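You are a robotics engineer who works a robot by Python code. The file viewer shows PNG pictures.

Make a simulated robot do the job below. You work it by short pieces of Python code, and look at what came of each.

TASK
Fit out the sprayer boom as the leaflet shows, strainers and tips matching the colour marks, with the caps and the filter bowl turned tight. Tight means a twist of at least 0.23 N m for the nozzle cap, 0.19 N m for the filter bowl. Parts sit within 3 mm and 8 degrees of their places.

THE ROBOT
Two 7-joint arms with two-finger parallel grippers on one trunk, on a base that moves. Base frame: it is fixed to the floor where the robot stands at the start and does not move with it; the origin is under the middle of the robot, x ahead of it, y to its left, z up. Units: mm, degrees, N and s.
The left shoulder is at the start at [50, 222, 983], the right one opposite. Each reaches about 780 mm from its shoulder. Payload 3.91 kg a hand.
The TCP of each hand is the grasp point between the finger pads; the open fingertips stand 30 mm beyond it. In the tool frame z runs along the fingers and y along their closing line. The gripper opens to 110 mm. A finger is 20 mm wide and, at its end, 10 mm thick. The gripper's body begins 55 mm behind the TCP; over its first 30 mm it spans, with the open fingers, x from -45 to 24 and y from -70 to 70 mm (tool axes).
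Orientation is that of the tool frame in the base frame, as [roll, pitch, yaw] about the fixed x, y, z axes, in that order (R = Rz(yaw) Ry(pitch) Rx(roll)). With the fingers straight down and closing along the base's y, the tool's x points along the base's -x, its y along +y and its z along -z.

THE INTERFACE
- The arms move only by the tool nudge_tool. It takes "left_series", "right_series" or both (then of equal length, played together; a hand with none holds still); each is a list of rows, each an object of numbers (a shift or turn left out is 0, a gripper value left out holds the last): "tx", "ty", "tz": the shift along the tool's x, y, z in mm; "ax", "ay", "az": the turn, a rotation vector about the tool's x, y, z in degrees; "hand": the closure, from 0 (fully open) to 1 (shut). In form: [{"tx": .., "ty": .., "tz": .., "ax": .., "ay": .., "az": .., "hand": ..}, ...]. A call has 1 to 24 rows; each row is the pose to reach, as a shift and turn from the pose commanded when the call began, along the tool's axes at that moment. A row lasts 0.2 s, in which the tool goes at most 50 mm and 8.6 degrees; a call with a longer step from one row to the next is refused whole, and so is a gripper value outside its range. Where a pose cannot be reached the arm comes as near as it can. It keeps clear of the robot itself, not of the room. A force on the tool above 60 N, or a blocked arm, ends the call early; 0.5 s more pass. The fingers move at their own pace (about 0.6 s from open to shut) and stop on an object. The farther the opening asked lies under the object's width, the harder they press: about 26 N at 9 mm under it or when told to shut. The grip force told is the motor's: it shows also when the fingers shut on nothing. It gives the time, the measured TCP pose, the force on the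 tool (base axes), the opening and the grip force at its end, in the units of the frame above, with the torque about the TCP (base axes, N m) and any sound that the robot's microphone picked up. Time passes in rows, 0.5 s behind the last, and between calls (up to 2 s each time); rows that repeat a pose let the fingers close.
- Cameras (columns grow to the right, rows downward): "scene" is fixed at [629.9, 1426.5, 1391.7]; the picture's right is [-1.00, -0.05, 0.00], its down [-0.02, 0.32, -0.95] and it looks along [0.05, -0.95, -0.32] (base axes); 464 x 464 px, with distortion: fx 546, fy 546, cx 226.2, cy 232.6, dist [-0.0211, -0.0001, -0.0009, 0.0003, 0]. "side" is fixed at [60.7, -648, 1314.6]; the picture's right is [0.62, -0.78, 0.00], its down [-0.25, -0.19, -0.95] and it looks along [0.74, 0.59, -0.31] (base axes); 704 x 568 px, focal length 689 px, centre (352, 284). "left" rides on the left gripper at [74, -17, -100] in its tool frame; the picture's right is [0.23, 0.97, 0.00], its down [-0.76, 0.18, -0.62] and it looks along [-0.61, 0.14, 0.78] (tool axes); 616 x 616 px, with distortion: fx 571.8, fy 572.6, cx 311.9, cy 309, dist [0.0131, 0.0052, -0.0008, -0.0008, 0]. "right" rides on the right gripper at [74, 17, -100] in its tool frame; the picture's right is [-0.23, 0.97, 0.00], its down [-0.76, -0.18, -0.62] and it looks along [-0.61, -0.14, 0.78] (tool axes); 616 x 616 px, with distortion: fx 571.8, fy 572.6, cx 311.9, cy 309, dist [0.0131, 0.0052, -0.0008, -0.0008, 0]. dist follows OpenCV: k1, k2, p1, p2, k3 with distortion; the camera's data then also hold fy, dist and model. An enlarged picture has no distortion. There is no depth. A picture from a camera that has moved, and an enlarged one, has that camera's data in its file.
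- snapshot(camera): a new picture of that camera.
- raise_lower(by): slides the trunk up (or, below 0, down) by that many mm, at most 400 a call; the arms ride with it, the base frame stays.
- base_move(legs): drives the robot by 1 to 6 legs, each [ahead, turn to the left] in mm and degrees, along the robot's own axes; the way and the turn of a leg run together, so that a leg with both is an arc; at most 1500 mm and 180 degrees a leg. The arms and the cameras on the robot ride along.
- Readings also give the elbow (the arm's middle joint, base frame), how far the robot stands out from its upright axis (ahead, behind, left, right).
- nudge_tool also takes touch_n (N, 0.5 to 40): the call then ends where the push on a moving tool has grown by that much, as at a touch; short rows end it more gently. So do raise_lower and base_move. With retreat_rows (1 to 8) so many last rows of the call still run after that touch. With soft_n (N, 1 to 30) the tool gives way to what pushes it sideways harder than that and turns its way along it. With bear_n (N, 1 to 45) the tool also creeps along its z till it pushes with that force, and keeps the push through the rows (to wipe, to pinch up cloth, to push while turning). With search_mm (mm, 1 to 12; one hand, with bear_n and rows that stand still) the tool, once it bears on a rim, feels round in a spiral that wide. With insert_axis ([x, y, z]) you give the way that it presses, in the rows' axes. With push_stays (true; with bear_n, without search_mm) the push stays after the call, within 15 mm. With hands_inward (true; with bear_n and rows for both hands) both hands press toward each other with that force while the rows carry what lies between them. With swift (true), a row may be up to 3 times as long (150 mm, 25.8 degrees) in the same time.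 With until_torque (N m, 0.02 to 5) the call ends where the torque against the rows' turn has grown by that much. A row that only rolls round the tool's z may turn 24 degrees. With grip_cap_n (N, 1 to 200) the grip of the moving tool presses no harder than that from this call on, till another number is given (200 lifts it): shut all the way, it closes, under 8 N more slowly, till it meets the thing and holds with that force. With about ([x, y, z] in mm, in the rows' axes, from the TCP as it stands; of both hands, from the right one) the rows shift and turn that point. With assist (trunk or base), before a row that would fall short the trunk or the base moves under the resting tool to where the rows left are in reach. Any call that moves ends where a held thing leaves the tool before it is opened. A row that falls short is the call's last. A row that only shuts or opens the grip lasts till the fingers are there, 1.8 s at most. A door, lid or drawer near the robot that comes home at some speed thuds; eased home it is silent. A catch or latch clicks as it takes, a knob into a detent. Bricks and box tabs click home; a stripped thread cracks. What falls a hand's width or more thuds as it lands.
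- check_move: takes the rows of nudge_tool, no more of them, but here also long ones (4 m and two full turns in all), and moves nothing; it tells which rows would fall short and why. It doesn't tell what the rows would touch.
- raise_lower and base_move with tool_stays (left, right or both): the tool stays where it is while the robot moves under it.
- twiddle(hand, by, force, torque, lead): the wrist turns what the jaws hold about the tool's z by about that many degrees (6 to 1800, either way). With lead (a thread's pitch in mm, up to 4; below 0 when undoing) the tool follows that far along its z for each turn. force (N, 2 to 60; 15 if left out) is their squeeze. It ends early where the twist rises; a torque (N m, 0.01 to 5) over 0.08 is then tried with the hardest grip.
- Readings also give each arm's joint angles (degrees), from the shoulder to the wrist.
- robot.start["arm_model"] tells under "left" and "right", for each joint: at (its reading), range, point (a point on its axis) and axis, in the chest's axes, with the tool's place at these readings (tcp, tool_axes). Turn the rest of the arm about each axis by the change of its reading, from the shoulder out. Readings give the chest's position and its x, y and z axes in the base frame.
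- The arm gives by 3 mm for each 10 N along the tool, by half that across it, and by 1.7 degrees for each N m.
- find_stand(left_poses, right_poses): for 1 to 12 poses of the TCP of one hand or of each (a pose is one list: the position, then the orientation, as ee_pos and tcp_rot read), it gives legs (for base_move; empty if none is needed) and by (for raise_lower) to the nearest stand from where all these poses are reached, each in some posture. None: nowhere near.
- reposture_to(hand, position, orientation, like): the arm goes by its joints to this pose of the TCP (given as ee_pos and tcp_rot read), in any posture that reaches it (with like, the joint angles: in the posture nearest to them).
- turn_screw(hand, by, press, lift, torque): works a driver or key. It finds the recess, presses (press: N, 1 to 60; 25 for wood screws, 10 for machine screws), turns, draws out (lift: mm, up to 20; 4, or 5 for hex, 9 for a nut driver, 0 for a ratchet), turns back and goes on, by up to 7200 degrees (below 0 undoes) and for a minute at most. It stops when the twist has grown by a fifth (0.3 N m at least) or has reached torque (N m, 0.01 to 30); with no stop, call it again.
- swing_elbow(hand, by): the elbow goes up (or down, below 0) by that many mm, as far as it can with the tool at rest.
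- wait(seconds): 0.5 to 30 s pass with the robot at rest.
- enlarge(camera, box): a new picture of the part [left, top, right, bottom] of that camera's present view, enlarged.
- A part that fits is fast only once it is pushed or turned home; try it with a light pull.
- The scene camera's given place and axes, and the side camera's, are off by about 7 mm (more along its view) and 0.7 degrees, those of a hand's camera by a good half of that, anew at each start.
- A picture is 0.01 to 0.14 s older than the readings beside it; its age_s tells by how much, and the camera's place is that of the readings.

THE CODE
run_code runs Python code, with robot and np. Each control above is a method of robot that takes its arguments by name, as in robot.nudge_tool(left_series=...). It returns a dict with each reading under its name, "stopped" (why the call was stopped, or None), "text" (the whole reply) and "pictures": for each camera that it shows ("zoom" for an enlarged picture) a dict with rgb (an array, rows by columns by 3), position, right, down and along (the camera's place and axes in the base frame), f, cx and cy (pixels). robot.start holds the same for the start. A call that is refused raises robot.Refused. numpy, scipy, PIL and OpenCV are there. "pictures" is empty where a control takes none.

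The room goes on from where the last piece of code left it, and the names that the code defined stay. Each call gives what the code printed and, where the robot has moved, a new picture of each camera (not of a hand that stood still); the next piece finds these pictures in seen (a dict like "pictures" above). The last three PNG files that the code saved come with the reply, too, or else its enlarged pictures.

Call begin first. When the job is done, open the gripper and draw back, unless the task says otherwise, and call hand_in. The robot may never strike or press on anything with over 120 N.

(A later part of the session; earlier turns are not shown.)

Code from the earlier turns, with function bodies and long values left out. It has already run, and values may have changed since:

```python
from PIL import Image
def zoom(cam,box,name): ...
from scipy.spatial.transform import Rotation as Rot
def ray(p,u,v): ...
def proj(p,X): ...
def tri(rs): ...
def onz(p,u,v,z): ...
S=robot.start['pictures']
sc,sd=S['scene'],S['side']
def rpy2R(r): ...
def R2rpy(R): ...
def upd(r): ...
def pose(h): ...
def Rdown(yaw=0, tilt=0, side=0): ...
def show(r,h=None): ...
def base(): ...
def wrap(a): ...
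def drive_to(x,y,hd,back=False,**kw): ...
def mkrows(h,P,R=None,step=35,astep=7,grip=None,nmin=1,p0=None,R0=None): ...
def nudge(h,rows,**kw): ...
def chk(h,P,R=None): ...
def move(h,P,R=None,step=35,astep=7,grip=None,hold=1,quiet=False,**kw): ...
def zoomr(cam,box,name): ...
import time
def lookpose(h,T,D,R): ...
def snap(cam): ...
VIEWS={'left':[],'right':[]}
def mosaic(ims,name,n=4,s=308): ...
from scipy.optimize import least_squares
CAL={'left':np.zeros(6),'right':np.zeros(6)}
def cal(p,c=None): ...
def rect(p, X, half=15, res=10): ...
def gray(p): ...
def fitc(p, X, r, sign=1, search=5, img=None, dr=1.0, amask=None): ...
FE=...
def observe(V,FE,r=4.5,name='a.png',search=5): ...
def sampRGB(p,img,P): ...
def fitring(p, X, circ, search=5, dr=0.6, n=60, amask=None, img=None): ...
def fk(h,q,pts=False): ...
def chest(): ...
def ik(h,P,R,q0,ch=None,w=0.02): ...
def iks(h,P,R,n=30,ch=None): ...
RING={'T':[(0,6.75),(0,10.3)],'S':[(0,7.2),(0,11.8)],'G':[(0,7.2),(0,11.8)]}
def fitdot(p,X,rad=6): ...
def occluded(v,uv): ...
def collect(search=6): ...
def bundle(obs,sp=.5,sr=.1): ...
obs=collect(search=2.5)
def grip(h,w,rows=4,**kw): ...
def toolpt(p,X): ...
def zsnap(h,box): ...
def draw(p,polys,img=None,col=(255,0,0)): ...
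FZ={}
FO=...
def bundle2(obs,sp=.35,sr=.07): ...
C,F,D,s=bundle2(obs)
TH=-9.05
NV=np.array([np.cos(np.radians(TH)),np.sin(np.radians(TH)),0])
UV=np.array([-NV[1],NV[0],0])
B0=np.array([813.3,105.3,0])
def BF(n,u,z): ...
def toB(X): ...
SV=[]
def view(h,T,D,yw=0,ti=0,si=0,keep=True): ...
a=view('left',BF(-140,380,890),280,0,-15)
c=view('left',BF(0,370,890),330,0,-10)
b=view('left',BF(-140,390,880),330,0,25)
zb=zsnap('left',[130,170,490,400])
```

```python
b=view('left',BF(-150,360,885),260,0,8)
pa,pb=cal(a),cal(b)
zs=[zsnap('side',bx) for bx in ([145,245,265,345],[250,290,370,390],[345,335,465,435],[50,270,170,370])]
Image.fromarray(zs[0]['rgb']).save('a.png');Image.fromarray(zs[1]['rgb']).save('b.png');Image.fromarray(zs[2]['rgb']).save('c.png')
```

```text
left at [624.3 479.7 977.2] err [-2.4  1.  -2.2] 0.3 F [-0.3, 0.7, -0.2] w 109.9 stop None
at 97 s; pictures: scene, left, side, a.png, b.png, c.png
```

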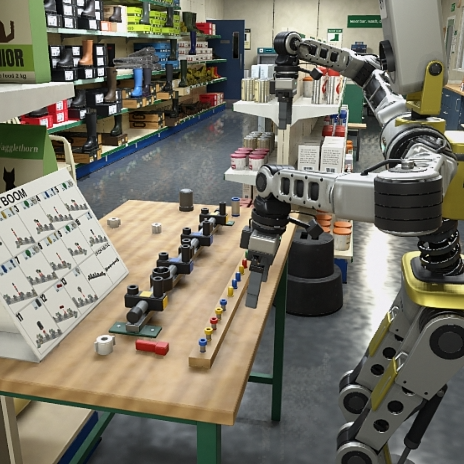

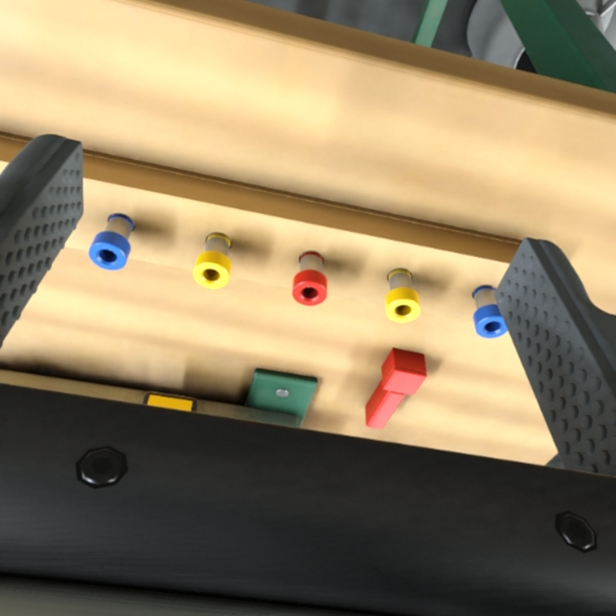

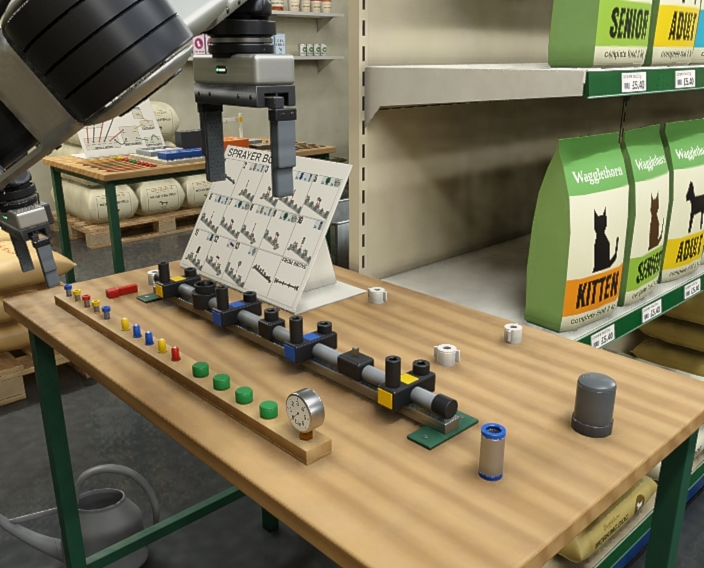

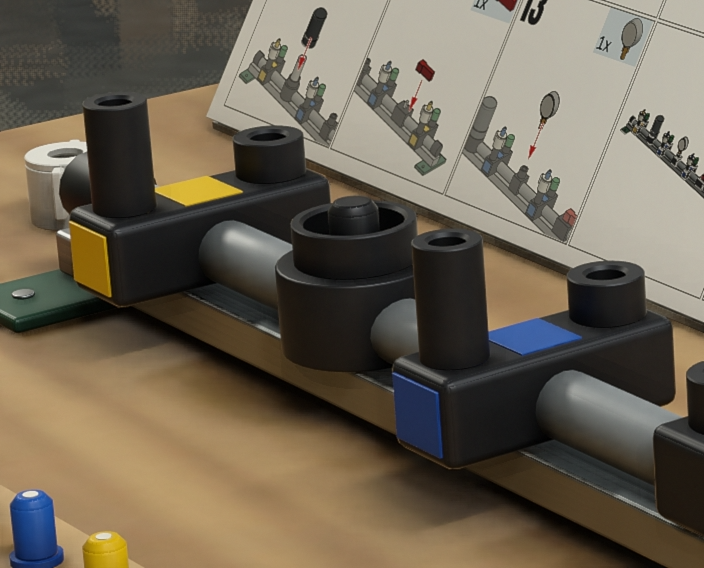

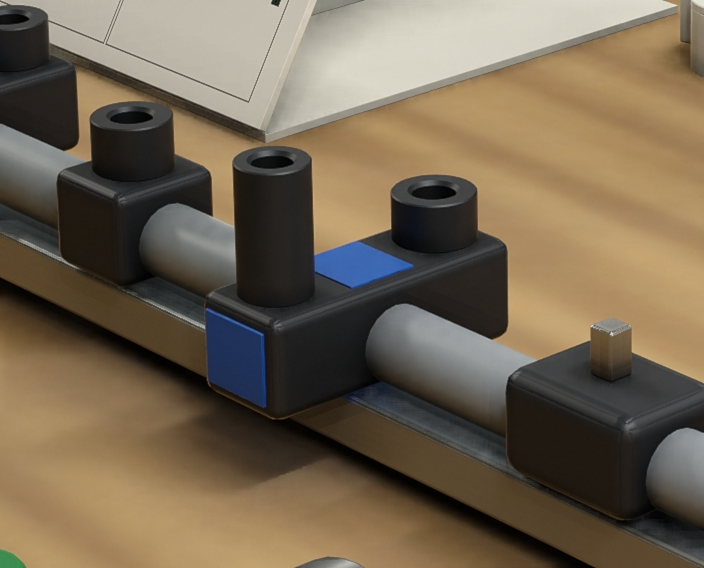

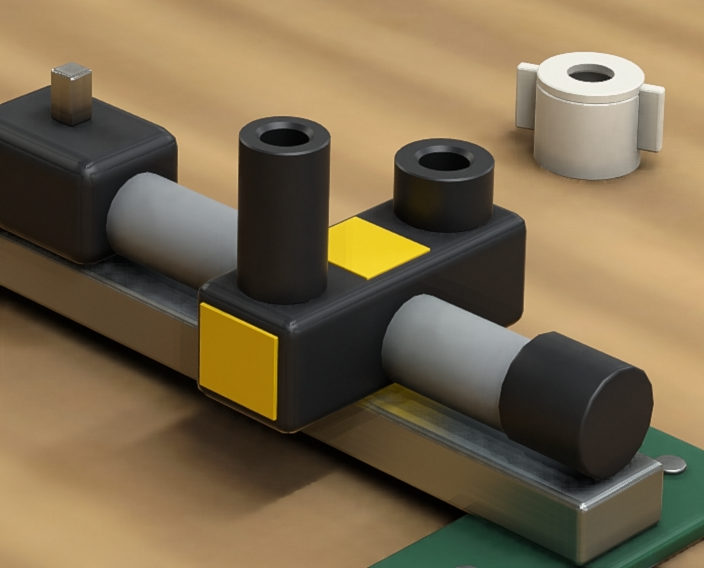

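```python
for k,u in zip((1,2,3,4),(300.6,100.3,-100.1,-300.4)):
    if k in(1,4): FE['T%d'%k]=BF(-28,u,940.1); FE['S%d'%k]=BF(28.1,u,915.6)
SO=[(0,'T1',(115,101)),(0,'S1',(268,135)),(0,'T2',(447,239)),(0,'S2',(606,272)),(1,'G',(131,115)),(1,'T3',(272,160)),(1,'S3',(434,190)),(2,'T4',(284,133)),(2,'S4',(444,158)),(0,'pB2',(32,493))]
s=least_squares(lambda c:np.r_[np.concatenate([proj(cal(zs[i],c),FE[n])[0]-px for i,n,px in SO]),c/[7,7,10,.7,.7,.7]],np.zeros(6))
CAL['side']=s.x; print(s.x,s.fun)
ST={}
for n,ua,ub in (('sB1',(437,300),(491,327)),('sY1',(356,284),(402,310)),('sR',(271,268),(310,293)),('sY2',(180,251),(211,275)),('sB2',(87,232),(108,256))):
    X,e=tri([ray(pa,*ua),ray(pb,*ub)]); print(n,toB(X),e); FE[n]=X
print('rail corner',toB(tri([ray(pa,486,257),ray(cal(sd|{'cam':'side'}),54,295)])[0]))
pc=cal(c)
print('rail back corner',toB(tri([ray(pa,463,322),ray(pc,550,82)])[0]))
Image.fromarray(zs[3]['rgb']).save('a.png')
z1=zsnap('left',[160,200,350,330]); Image.fromarray(z1['rgb']).save('b.png')
z2=zsnap('side',[240,370,350,470]); Image.fromarray(z2['rgb']).save('c.png')
```

```text
[-5.8 -0.1 -2.5 -0.2  0.7  0.3] [ 0.2 -1.5 -0.1  0.4  0.2 -0.4  0.1  1.7  0.7 -0.7  1.  -2.6 -0.4  0.1  0.3 -0.1 -1.2  1.  -0.7  2.1 -0.8 -0.  -0.2 -0.2  1.   0.4]
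sB1 [-160.3  440.3  891.3] [0.17770778471123552, 0.17770778471137522]
sY1 [-160.3  398.6  890.9] [0.510573384966793, 0.5105733849666093]
sR [-160.1  356.9  890.7] [0.4968411311128022, 0.49684113111278283]
sY2 [-159.9  314.3  890.6] [0.5435939059505994, 0.5435939059507369]
sB2 [-160.7  272.6  891.4] [0.8506485822026997, 0.850648582202607]
rail corner [-180.3  466.9  868.8]
rail back corner [-142.   467.4  867.1]
at 97 s; pictures: a.png, b.png, c.png
```

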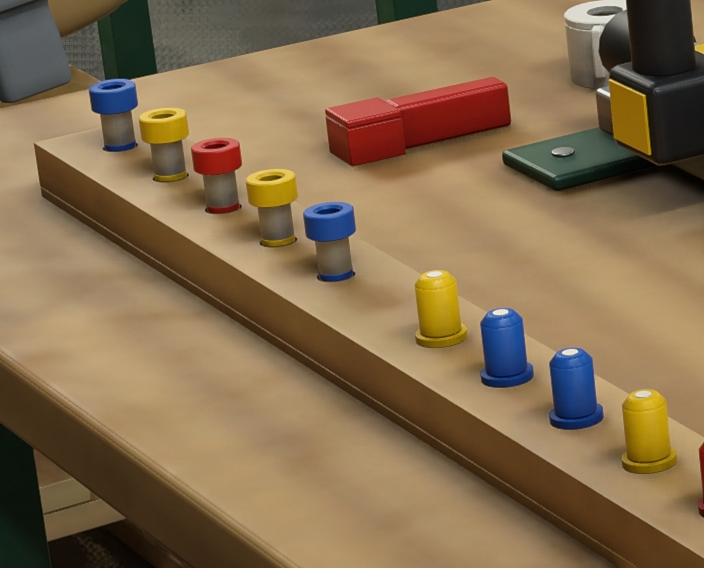

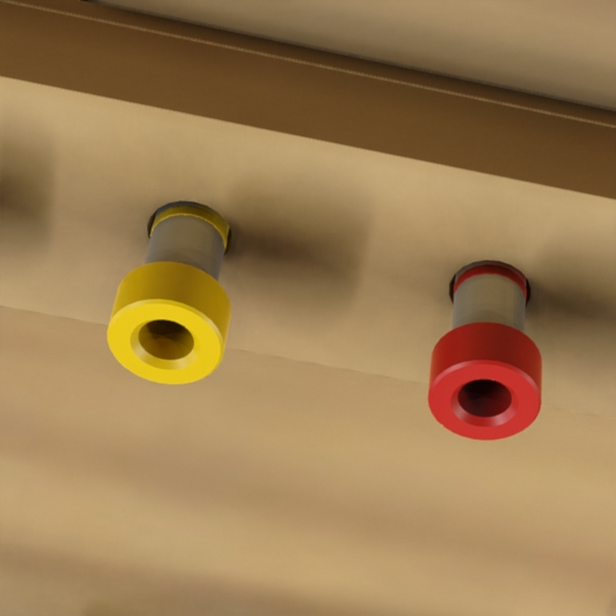

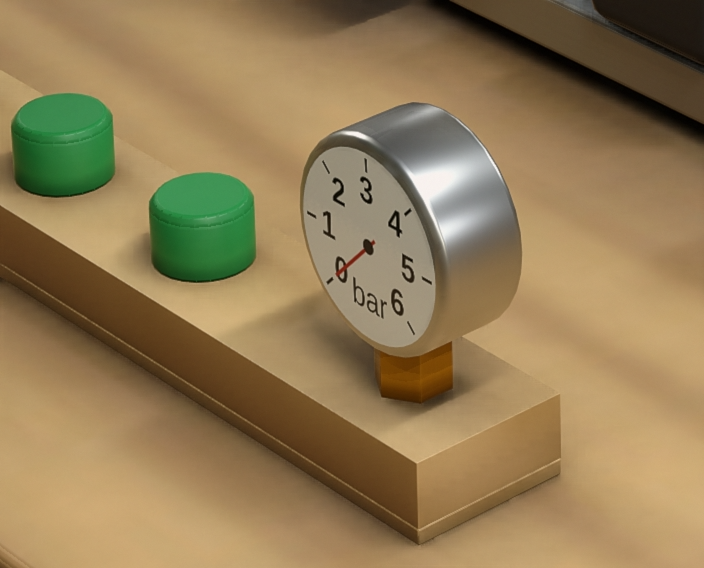

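```python
def zat(p,u,v,XY):
    # height at which the pixel's ray passes closest to the vertical line through XY; and the sideways miss
    o,d=ray(p,u,v); t=((np.array(XY[:2])-o[:2])@d[:2])/(d[:2]@d[:2]); X=o+t*d
    return round(float(X[2]),1),round(float((X[0]-XY[0])*d[1]-(X[1]-XY[1])*d[0])/np.linalg.norm(d[:2]),1)
q=cal(z2); X=onz(q,417,463,868.3); print('rail corner',toB(X),zat(q,419,543,X), toB(onz(q,560,394,868.3)))
q1=cal(z1)
for n in('sY2','sR'):
    print(fitring(q1,FE[n],[(0,4.9),(0,7.2)],search=2))
q3=cal(zs[3])
X=FE['sB2']; print('strainer head top',zat(q3,329,209,X),'edges',zat(q3,303,233,X),zat(q3,356,231,X),'stem',zat(q3,317,274,X),zat(q3,352,272,X))
X=BF(-160.7,200.4,890); print('tip',zat(q3,434,274,X),zat(q3,415,290,X),zat(q3,457,289,X),zat(q3,415,334,X),zat(q3,467,332,X),zat(q3,415,339,X))
X=onz(q,202,258,868.3); print('green',toB(X),zat(q,201,198,X),zat(q,149,205,X),zat(q,255,205,X),zat(q,151,258,X))
print(toB(onz(q,64,173,868.3)))
X=onz(q,417,390,868.3); print('gauge',toB(X),zat(q,380,120,X))
q0=cal(zs[0]); X=BF(0,200.5,918); print('filter head',zat(q0,353,220,X),zat(q0,291,222,X),zat(q0,416,218,X),zat(q0,353,203,X),zat(q0,328,208,X),zat(q0,380,207,X),zat(q0,276,270,X),zat(q0,293,262,X))
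q2=cal(zs[2]); X=BF(0,-200.3,918); print('valve',zat(q2,71,70,X),zat(q2,71,118,X),zat(q2,51,70,X),zat(q2,92,69,X))
X=FE['T4'];print('T4 base',zat(q2,238,287,X),zat(q2,327,287,X))
```

```text
rail corner [-179.9 -304.4  868.3] (849.0, np.float64(0.0)) [-140.1 -304.7  868.3]
(array([705.7, 440.1, 890.6]), array([4.5, 7.3]), 0.6916666666666667)
(array([712.2, 482.3, 890.7]), array([4.5, 7.3]), 0.7)
strainer head top (891.5, np.float64(0.3)) edges (884.7, np.float64(-8.2)) (883.2, np.float64(7.4)) stem (870.6, np.float64(-5.6)) (869.8, np.float64(4.8))
tip (890.2, np.float64(-0.2)) (885.9, np.float64(-6.1)) (884.6, np.float64(5.8)) (871.9, np.float64(-7.5)) (870.5, np.float64(7.3)) (870.3, np.float64(-7.7))
green [-160.5 -204.   868.3] (883.7, np.float64(0.4)) (882.9, np.float64(-11.5)) (881.1, np.float64(12.6)) (869.3, np.float64(-11.6))
[-159.8 -148.2  868.3]
gauge [-161.4 -282.2  868.3] (933.4, np.float64(-6.4))
filter head (915.3, np.float64(-0.2)) (916.2, np.float64(-19.8)) (914.6, np.float64(19.8)) (921.1, np.float64(0.1)) (920.0, np.float64(-7.9)) (919.1, np.float64(8.6)) (900.3, np.float64(-25.7)) (902.5, np.float64(-20.2))
valve (915.5, np.float64(-0.0)) (902.2, np.float64(-0.0)) (915.5, np.float64(-5.1)) (915.8, np.float64(5.3))
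T4 base (900.7, np.float64(-10.0)) (901.3, np.float64(10.6))
at 97 s; pictures: none, as the robot has not moved
```

```python
print('edge',toB(onz(pb,300,35,849)),toB(onz(pb,600,103,849)),toB(onz(pa,300,75,849)))
print('base',toB([*base()[:2],0]))
move('left',BF(-250,300,1130),Rdown(TH))
move('right',BF(-250,-180,1130),Rdown(TH))
# scene camera calibration
zc=[zsnap('scene',bx) for bx in ([110,240,200,330],[170,180,260,270],[330,220,464,464])]
for i,n in enumerate('abc'): Image.fromarray(zc[i]['rgb']).save(n+'.png')
```

```text
edge [-247.7  331.5  849. ] [-249.9  450.7  849. ] [-244.2  354.8  849. ]
base [-575.2   28.4    0. ]
left at [ 613.   441.2 1129.5] err [ 0.6 -0.3  0.5] 0.2 F [0.6, -0.2, 0.4] w 109.9 stop None
right at [ 537.6  -35.9 1129.1] err [0.5 2.8 0.9] 0.3 F [0.6, 0.4, 0.1] w 110.1 stop None
at 100 s; pictures: scene, right, left, side, a.png, b.png, c.png
```

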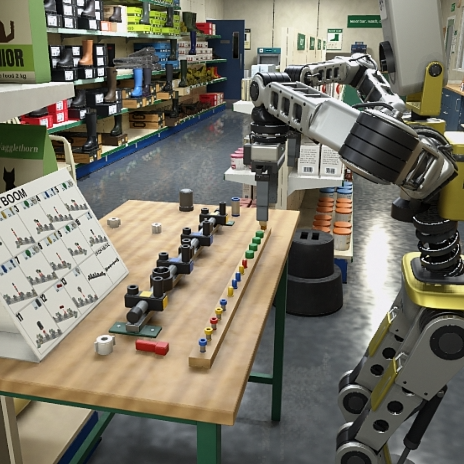

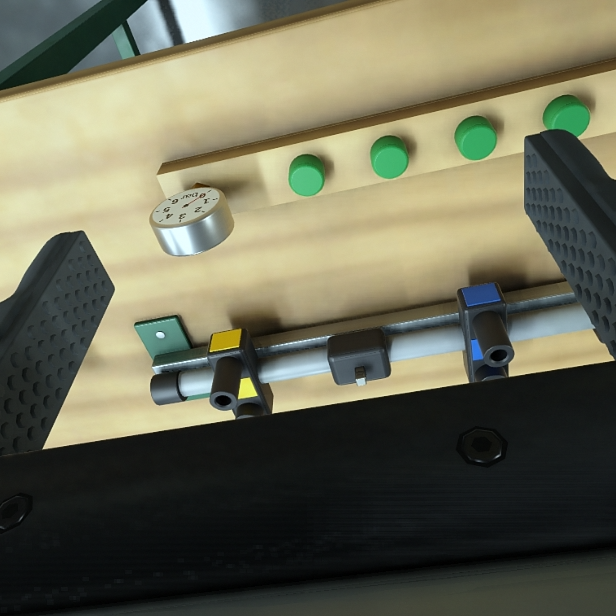

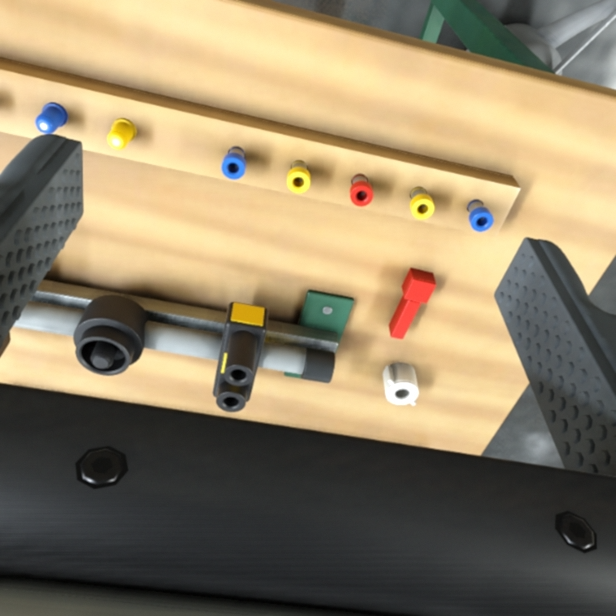

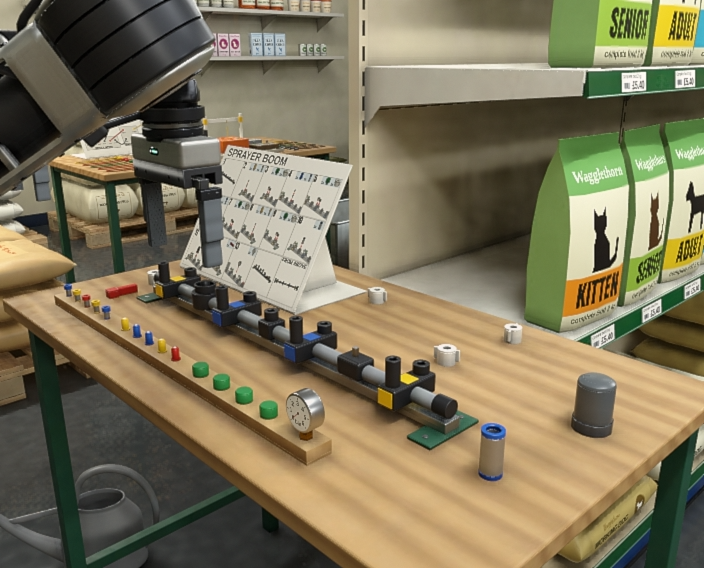

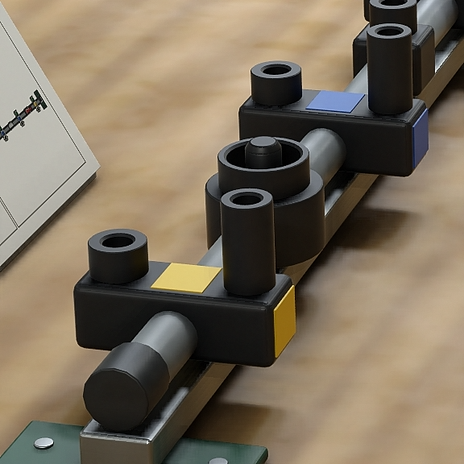

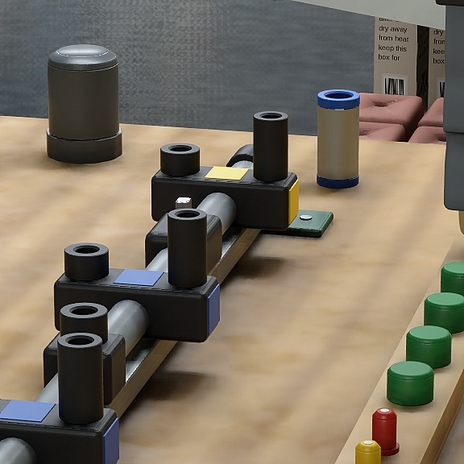

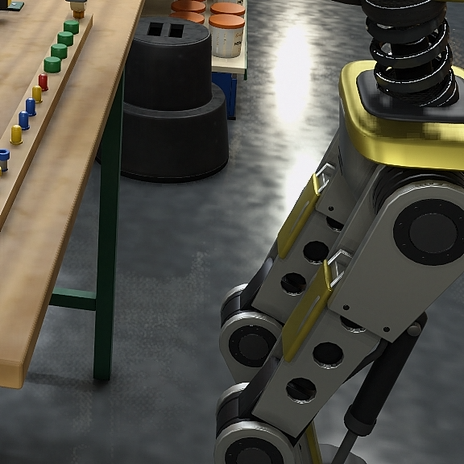

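```python
SO2=[(0,'T1',(247,198)),(0,'S1',(118,240)),(0,'T2',(389,31)),(0,'S2',(276,69)),(1,'T2',(80,341)),(1,'G',(84,310)),(1,'T3',(187,214)),(1,'S3',(86,250)),(1,'T4',(270,116)),(1,'S4',(180,148)),(1,'pR',(384,411))]
s=least_squares(lambda c:np.r_[np.concatenate([proj(cal(zc[i],c),FE[n])[0]-px for i,n,px in SO2]),c/[7,7,10,.7,.7,.7]],np.zeros(6))
CAL['scene']=s.x; print(s.x,s.fun)
q=cal(zc[2])
def onu(p,u,v,U):
    o,d=ray(p,u,v); return toB(o+d*((U-(o-B0)@UV)/(d@UV)))
print('hip',onu(q,341,75,28-80),onu(q,343,130,28+100),'thigh',onu(q,285,340,28+110),'knee',onu(q,215,440,28+130))
t=BF(-485,50,0); r=drive_to(t[0],t[1],TH); print(toB([*base()[:2],0]))
```

```text
[-4.2  0.1 -7.6 -0.1 -0.2 -0.6] [-0.2 -0.1  0.2  0.1  0.3  0.1 -0.4  1.1 -0.  -0.6  0.1 -0.4 -0.6 -0.3  0.4 -0.6  0.4 -0.2 -0.2  0.7  0.   0.1 -0.6  0.  -0.8 -0.2 -0.3 -0.8]
hip [-547.1  -52.   894.4] [-535.   128.   893.7] thigh [-495.6  138.   605.5] knee [-420.7  158.   454. ]
[[0, np.float64(13.329937705798187)], [np.float64(92.77953932788279), 0], [0, np.float64(-13.479937705798193)]] None [341.3, 231.0, -8.2] [375.0, 293.0, 557.0, 523.0]
[-485.9   49.9    0. ]
at 103 s; pictures: scene, right, left, side
```

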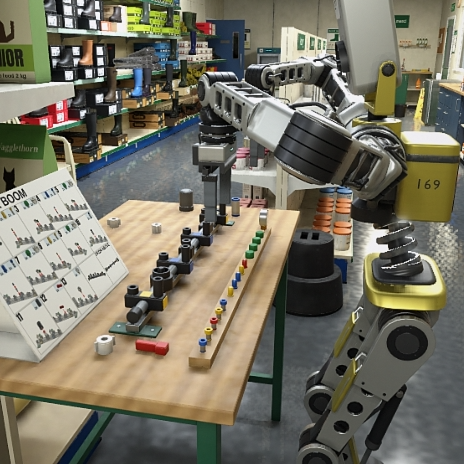

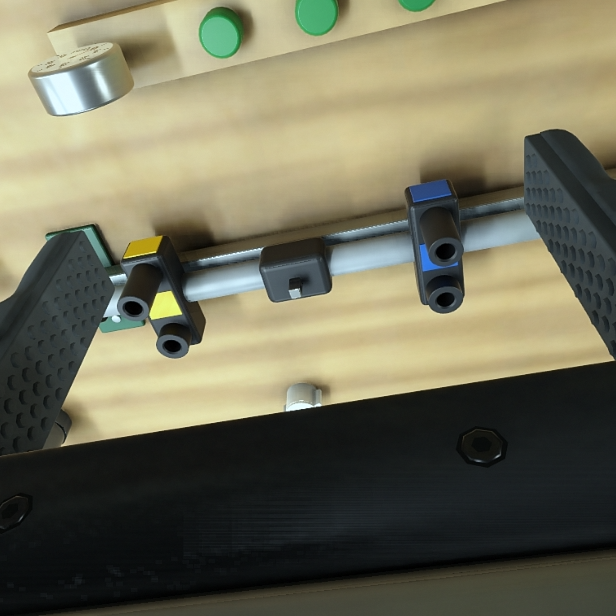

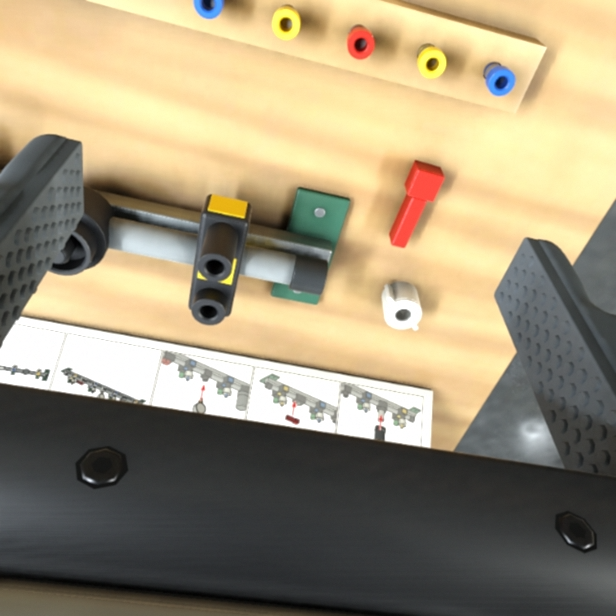

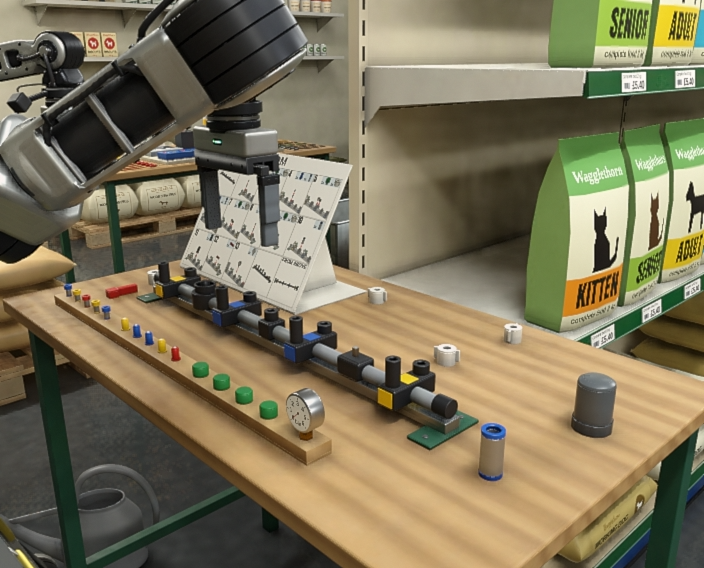

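```python
RING['s']=[(0,4.55),(0,7.3)]
for h,ns in (('left',['T1','S1','sY1']),('right',['T3','T4','S4'])):
    p=cal(snap(h))
    for n in ns:
        C,rs,q=fitring(p,FE[n],RING[n[0]],search=4); print(h,n,toB(C),C-FE[n],rs,q)
def goto(h,P,R=None,tol=.45,n=4,quiet=True,**kw):
    if R is None: R=pose(h)[1]
    P=np.array(P,float)
    for i in range(n):
        r=move(h,P,R,hold=2,quiet=True,**kw) if i else move_q(h,P,R,**kw)
        if r['stopped']: break
        p,Rn=pose(h); e=P-p; ea=np.degrees(Rot.from_matrix(Rn.T@R).magnitude())
        if np.linalg.norm(e)<tol and ea<.25: break
    if not quiet or r['stopped'] or np.linalg.norm(P-pose(h)[0])>1: print('goto',h,toB(pose(h)[0]),'err',P-pose(h)[0],'n',i+1,r['stopped'])
    return r
def move_q(h,P,R,step=35,astep=7,grip=None,hold=2,**kw):
    for k in range(6):
        rows=mkrows(h,P,R,step,astep,grip); last=len(rows)+hold<=24
        r=nudge(h,(rows+[rows[-1]]*hold) if last else rows[:22],**kw)
        if last or r['stopped']: break
    if 'short' in r['text']: print([l for l in r['text'].split('\n') if 'short' in l])
    return r
def measure(h,X,circ,half=55,search=3,name=None,**kw):
    p0=snap(h); uv=proj(cal(p0),X)[0]
    p=zsnap(h,[uv[0]-half,uv[1]-half,uv[0]+half,uv[1]+half]); q=cal(p)
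    C,rs,ql=fitring(q,X,circ,search=search,**kw)
    if name:
        th=np.linspace(0,2*np.pi,60)
        Image.fromarray(draw(p,[C+[0,0,dz]+r_*np.stack([np.cos(th),np.sin(th),0*th],1) for (dz,_),r_ in zip(circ,rs)],col=(255,0,255))).save(name)
    return C,rs,ql
RD=Rdown(TH)
X=FE['sY1'].copy(); X[2]=891
move_q('left',X+[0,0,110],RD,grip=1-26/110)
r=goto('left',X+[0,0,42],RD,quiet=False); show(r,'left')
C,rs,q=measure('left',X,RING['s'],name='a.png'); print(toB(C),C-X,rs,q)
```

```text
left T1 [-30.5 299.2 940.1] [-2.7 -1.   0. ] [ 7.  10.3] 0.43333333333333335
left S1 [ 25.9 299.1 915.6] [-2.4 -1.1  0. ] [ 7.7 11.9] 0.44166666666666665
left sY1 [-161.9  397.   890.9] [-1.8 -1.3  0. ] [3.4 7.6] 0.9333333333333333
right T3 [-28.9 -98.9 940.3] [-0.9  1.2  0. ] [ 6.6 10.3] 0.5083333333333333
right T4 [ -28.2 -298.6  940.1] [0.1 1.8 0. ] [ 6.6 10.2] 0.6583333333333333
right S4 [  27.8 -299.   915.6] [-0.1  1.5  0. ] [ 7.1 11.8] 0.525
goto left [-159.1  398.7  933.9] err [-1.2  0.  -0.9] n 4 None
t=107.7 stop=None
 left pos [718.9, 524.1, 933.9] rot [-179.8, -0.1, 171.1] F [0.3, -0.3, -0.3] T [0.02, -0.01, 0.01] w 25.9 g 0.1 q [106.4, 81.6, -120.4, 123.4, -95.7, 76.9, -139.0]
[-162.7  399.2  891. ] [-2.2  1.   0. ] [4.3 7.3] 0.5916666666666667
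at 108 s; pictures: scene, left, side, a.png
```

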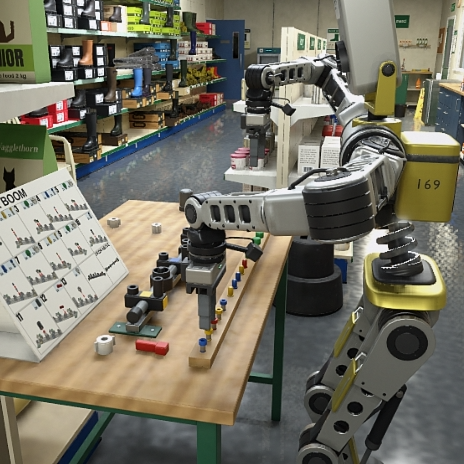

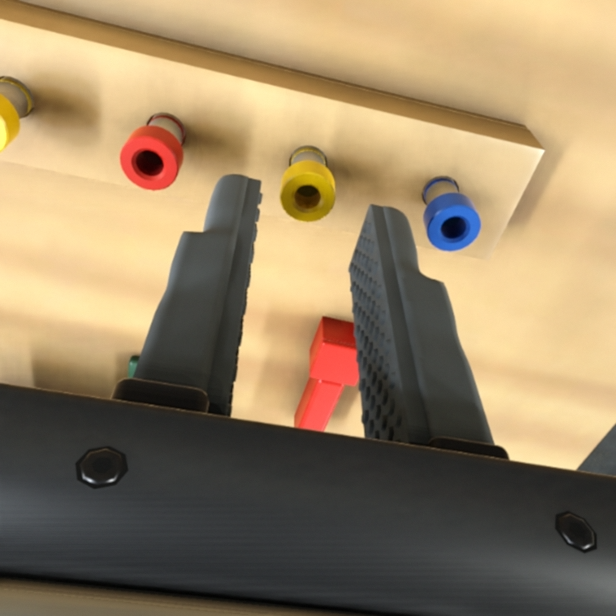

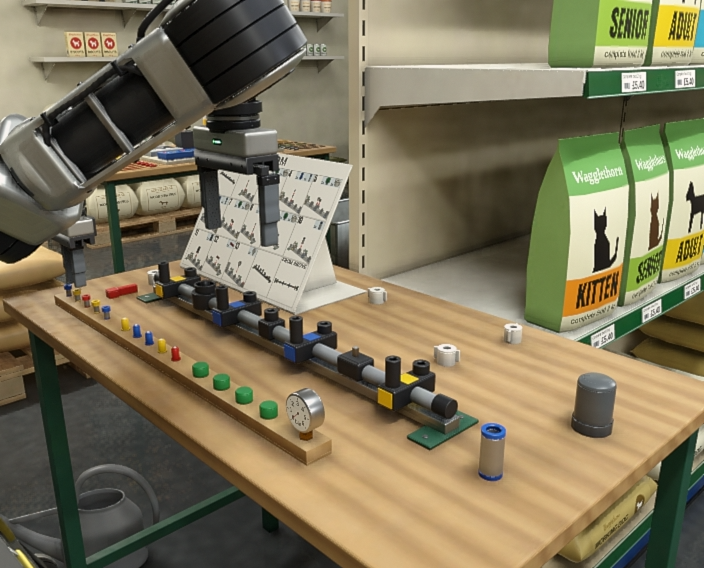

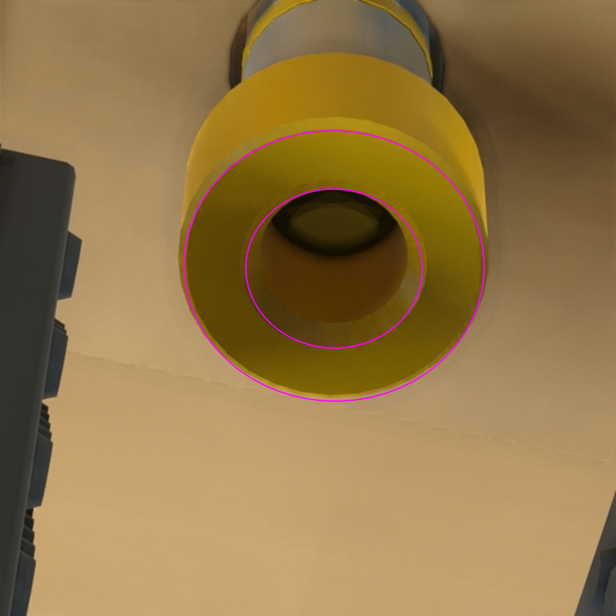

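```python
def relpos(h,X,circ):
    p=snap(h); C,rs,q=fitring(cal(p),X,circ,search=3); P,R=p['tool']; return C,R.T@(C-P)
np.set_printoptions(precision=2)
X=C.copy(); CIR=[(0,4.3),(0,7.3)]
prev=pose('left')[0]
print(prev,relpos('left',X,CIR))
for d in [(0,0,0),(0,0,0),(1,0,0),(1,0,0),(0,0,0),(-1,0,0),(-2,0,0),(0,1,0),(0,-1,0),(0,0,-3),(0,0,3)]:
    row=dict(tx=d[0],ty=d[1],tz=d[2]); r=nudge('left',[row]*3); P,R=pose('left')
    print(d,R.T@(P-prev),r['left_tcp_rot'],r['chest position'],relpos('left',X,CIR)); prev=P
```

```text
[718.9 524.1 933.9] (array([715.32, 525.  , 891.  ]), array([ 3.6 ,  0.49, 42.9 ]))
(0, 0, 0) [-0.11 -0.08  0.  ] [-179.8, -0.1, 171.1] [341.7, 233.4, 1183.3] (array([715.22, 525.04, 891.  ]), array([ 3.82,  0.59, 42.9 ]))
(0, 0, 0) [0. 0. 0.] [-179.9, -0.1, 171.1] [341.7, 233.4, 1183.3] (array([715.18, 525.05, 891.  ]), array([ 3.86,  0.52, 42.91]))
(1, 0, 0) [ 0.1  -0.02  0.  ] [-179.8, -0.1, 171.1] [341.7, 233.4, 1183.3] (array([715.18, 525.07, 891.  ]), array([ 3.77,  0.63, 42.9 ]))
(1, 0, 0) [ 2.13 -1.24  1.01] [-179.8, -0.1, 171.1] [341.7, 233.4, 1183.3] (array([715.62, 525.35, 891.  ]), array([ 1.24,  2.22, 41.89]))
(0, 0, 0) [ 0.02  0.1  -0.  ] [-179.8, -0.1, 171.1] [341.7, 233.4, 1183.3] (array([715.55, 525.31, 891.  ]), array([ 1.29,  2.07, 41.9 ]))
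(-1, 0, 0) [-2.98  2.29  0.99] [-179.8, -0.1, 171.1] [341.7, 233.4, 1183.3] (array([716.35, 524.16, 891.  ]), array([ 3.3 , -1.24, 40.91]))
(-2, 0, 0) [-1.03 -0.14  0.3 ] [-179.9, -0.1, 171.1] [341.6, 233.4, 1183.3] (array([715.75, 524.35, 891.  ]), array([ 4.96, -1.07, 40.61]))
(0, 1, 0) [ 0.14  0.89 -0.7 ] [-179.8, -0.1, 171.1] [341.7, 233.4, 1183.3] (array([716.32, 524.58, 891.  ]), array([ 4.3 , -1.57, 41.31]))
(0, -1, 0) [ 0.43 -1.79 -0.4 ] [-179.9, -0.1, 171.1] [341.7, 233.4, 1183.3] (array([716.99, 523.64, 891.  ]), array([ 3.06, -0.68, 41.71]))
(0, 0, -3) [ 1.72  1.23 -5.2 ] [-179.8, -0.1, 171.1] [341.7, 233.4, 1183.3] (array([717.28, 523.84, 891.  ]), array([ 1.08, -1.59, 46.91]))
(0, 0, 3) [-2.25 -0.76  3.5 ] [-179.9, -0.1, 171.1] [341.6, 233.4, 1183.3] (array([715.72, 525.28, 891.  ]), array([ 5.09,  0.26, 43.41]))
at 115 s; pictures: scene, side
```

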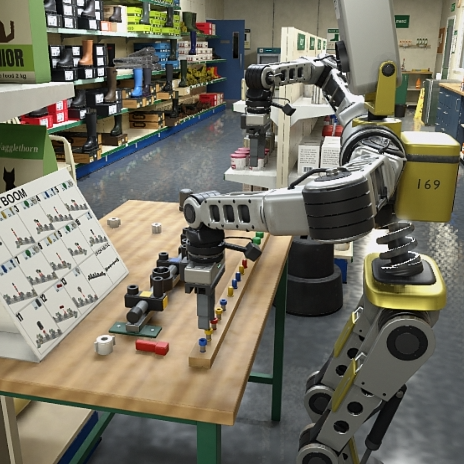

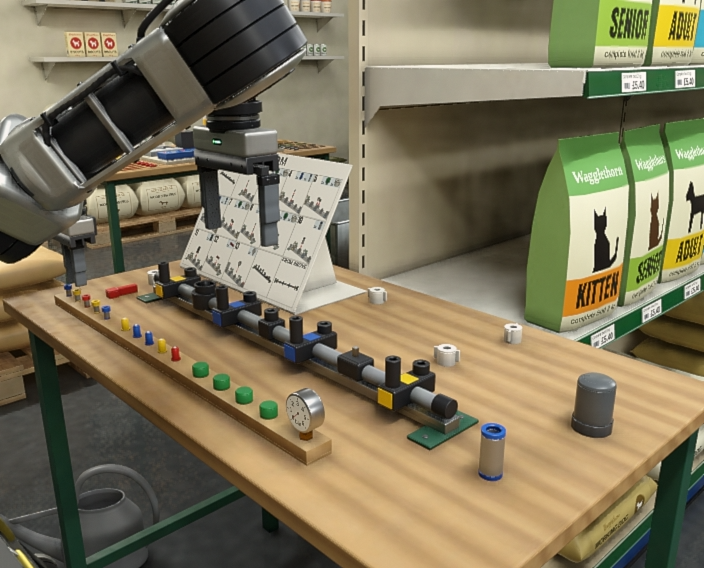

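```python
CMD={}
def cmd_reset(h=None):
    for k in ([h] if h else ['left','right']):
        P,R=pose(k); CMD[k]=[P,R,1.]
cmd_reset()
def go(h,P,R=None,step=30,astep=7,w=None,hold=2,**kw):
    P=np.array(P,float)
    if R is None: R=CMD[h][1]
    for k in range(8):
        p0,R0,n=CMD[h]
        rows=mkrows(h,P,R,step,astep,None if w is None else 1-w/110,p0=p0,R0=R0); last=len(rows)+hold<=24
        rows=(rows+[rows[-1]]*hold) if last else rows[:22]
        r=nudge(h,rows,**kw)
        if r['stopped'] or 'short' in r['text']:
            cmd_reset(h); print('STOP',r['stopped'],[l for l in r['text'].split('\n') if 'short' in l]); return r
        e=rows[-1]; d=np.array([e['tx'],e['ty'],e['tz']])
        p1=p0+R0@d; R1=R0@Rot.from_rotvec([e['ax'],e['ay'],e['az']],degrees=True).as_matrix()
        pm,Rm=pose(h); n=min(n,5 if np.linalg.norm(d)<60 else 1.5)+1
        if np.linalg.norm(pm-p1)>4.5: n=1.2
        CMD[h]=[p1+(pm-p1)/n,R1@Rot.from_rotvec(Rot.from_matrix(R1.T@Rm).as_rotvec()/n).as_matrix(),n]
        if last: break
    return r
def settle(h,P,R=None,txy=.7,tz=.8,n=14,**kw):
    P=np.array(P,float); 
    for i in range(n):
        j=np.zeros(3)
        if np.linalg.norm(P-CMD[h][0])<.6: j=np.array([0,0,.6*(-1)**i])
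        r=go(h,P+j,R,hold=1,**kw)
        if r['stopped']: break
        e=pose(h)[0]-P
        if np.linalg.norm(e[:2])<txy and abs(e[2])<tz: break
    print('settle',i+1,'err',pose(h)[0]-P,'rot',r[h+'_tcp_rot'],'F',r[h+'_wrist_force'])
    return r
def locate(h,X,circ,dz=42,n=3,R=None,search=3.5,zoomed=False):
    R=RD if R is None else R; Cs=[]
    for i in range(n):
        go(h,np.array(X)+[0,0,dz+(i%2)],R)
        if zoomed: C,rs,q=measure(h,X,circ,search=search)
        else: C,rs,q=fitring(cal(snap(h)),X,circ,search=search)
        Cs.append(C); print('  loc',toB(C),rs,round(q,2))
    return np.mean(Cs,0)
t=time.time()
X=locate('left',X,CIR); print(time.time()-t)
go('left',X+[0,0,30],RD,step=10)
r=settle('left',[X[0],X[1],884+30],RD); print(time.time()-t)
print(relpos('left',X,CIR))
z=zsnap('left',[200,130,420,350]); Image.fromarray(z['rgb']).save('a.png')
z=zsnap('scene',[170,300,250,380]); Image.fromarray(z['rgb']).save('b.png')
```

```text
loc [-160.99  399.75  891.  ] [4.22 7.25] 0.57
  loc [-161.84  398.22  891.  ] [4.2  7.25] 0.48
  loc [-161.86  398.13  891.  ] [4.21 7.23] 0.53
7.505882263183594
settle 2 err [-0.16 -0.45  0.3 ] rot [-179.8, -0.1, 170.9] F [-0.7, 0.5, -0.1]
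9.117379903793335
(array([716.1 , 525.03, 891.  ]), array([ 0.32,  1.07, 23.3 ]))
at 119 s; pictures: scene, left, side, a.png, b.png
```

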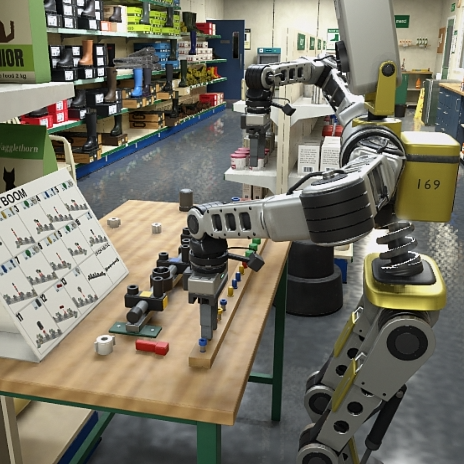

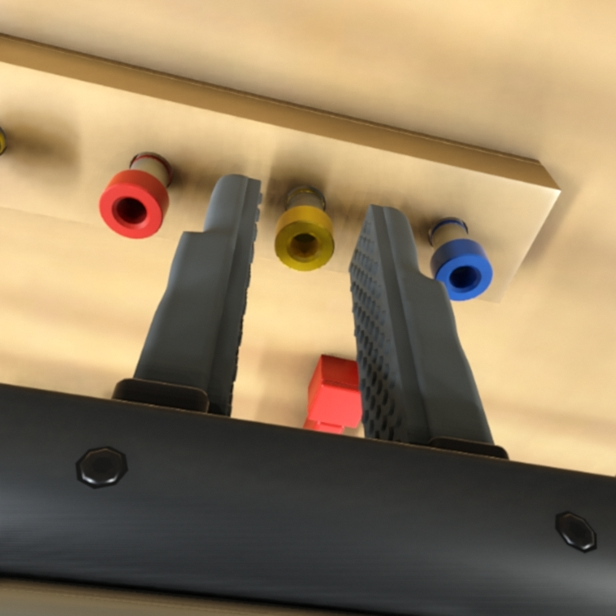

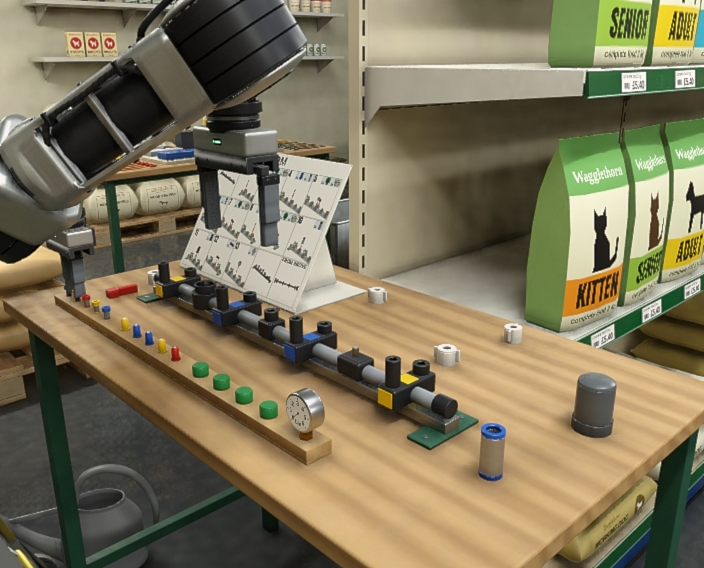

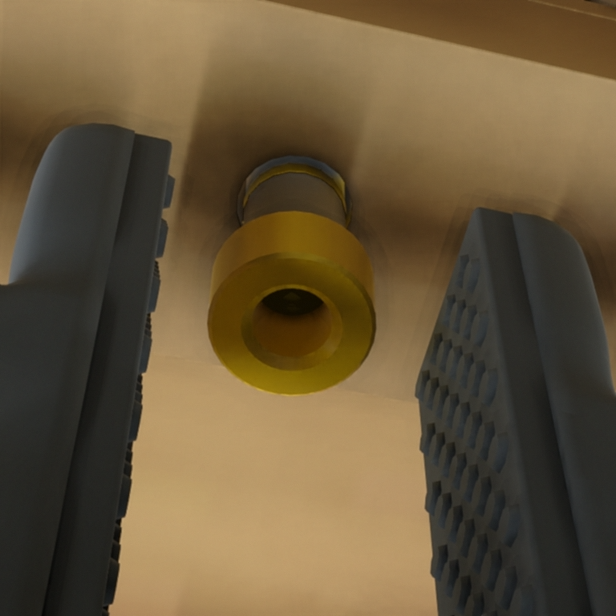

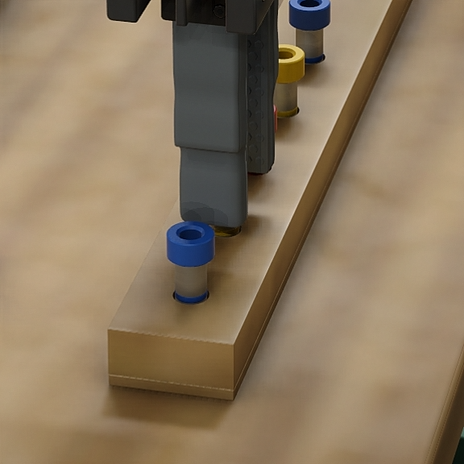

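```python
def close(h,w0,w1,**kw):
    ws=list(np.linspace(w0,w1,5))+[w1]*2
    r=nudge(h,[{'hand':float(np.clip(1-w/110,0,1))} for w in ws],**kw); print('closed w',r[h+'_gripper_width'],'g',r[h+'_finger_force'],'F',r[h+'_wrist_force'],'T',r[h+'_torque'],r['stopped']); return r
r=close('left',22,4)
P=CMD['left'][0].copy()
r=go('left',P+[0,0,8],step=3); show(r,'left')
r=go('left',P+[0,0,30],step=6); show(r,'left')
r=go('left',P+[0,0,90],step=20); show(r,'left')
z=zsnap('left',[200,100,420,320]); Image.fromarray(z['rgb']).save('a.png')
def watch(cam,X,half=40,name=None):
    p=dict(S[cam]);p['cam']=cam; uv=proj(cal(p),X)[0]; z=zsnap(cam,[uv[0]-half,uv[1]-half,uv[0]+half,uv[1]+half])
    if name: Image.fromarray(z['rgb']).save(name)
    return z
z2=watch('scene',pose('left')[0]-[0,0,40],39,'b.png'); z3=watch('side',pose('left')[0]-[0,0,40],45,'c.png')
```

```text
closed w 13.9 g 23.9 F [0.7, -0.4, -0.7] T [0.01, -0.01, 0.01] None
t=122.1 stop=None
 left pos [714.1, 522.3, 921.0] rot [179.7, -0.2, 171.0] F [-0.5, 0.6, 0.6] T [0.0, -0.04, 0.02] w 13.9 g 24.3 q [104.0, 81.5, -120.3, 123.7, -97.6, 75.5, -138.1]
t=123.4 stop=None
 left pos [715.0, 525.0, 944.6] rot [179.7, -0.2, 171.0] F [0.2, 1.2, 0.8] T [-0.03, 0.0, -0.03] w 13.9 g 24.1 q [106.2, 82.6, -117.7, 124.6, -95.1, 79.6, -138.8]
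t=124.5 stop=None
 left pos [718.1, 523.5, 1005.6] rot [179.8, -0.2, 171.0] F [-0.8, 1.2, -0.9] T [-0.01, -0.01, -0.01] w 13.9 g 24.2 q [111.9, 83.4, -110.2, 125.1, -87.2, 90.1, -139.5]
at 125 s; pictures: scene, left, side, a.png, b.png, c.png
```

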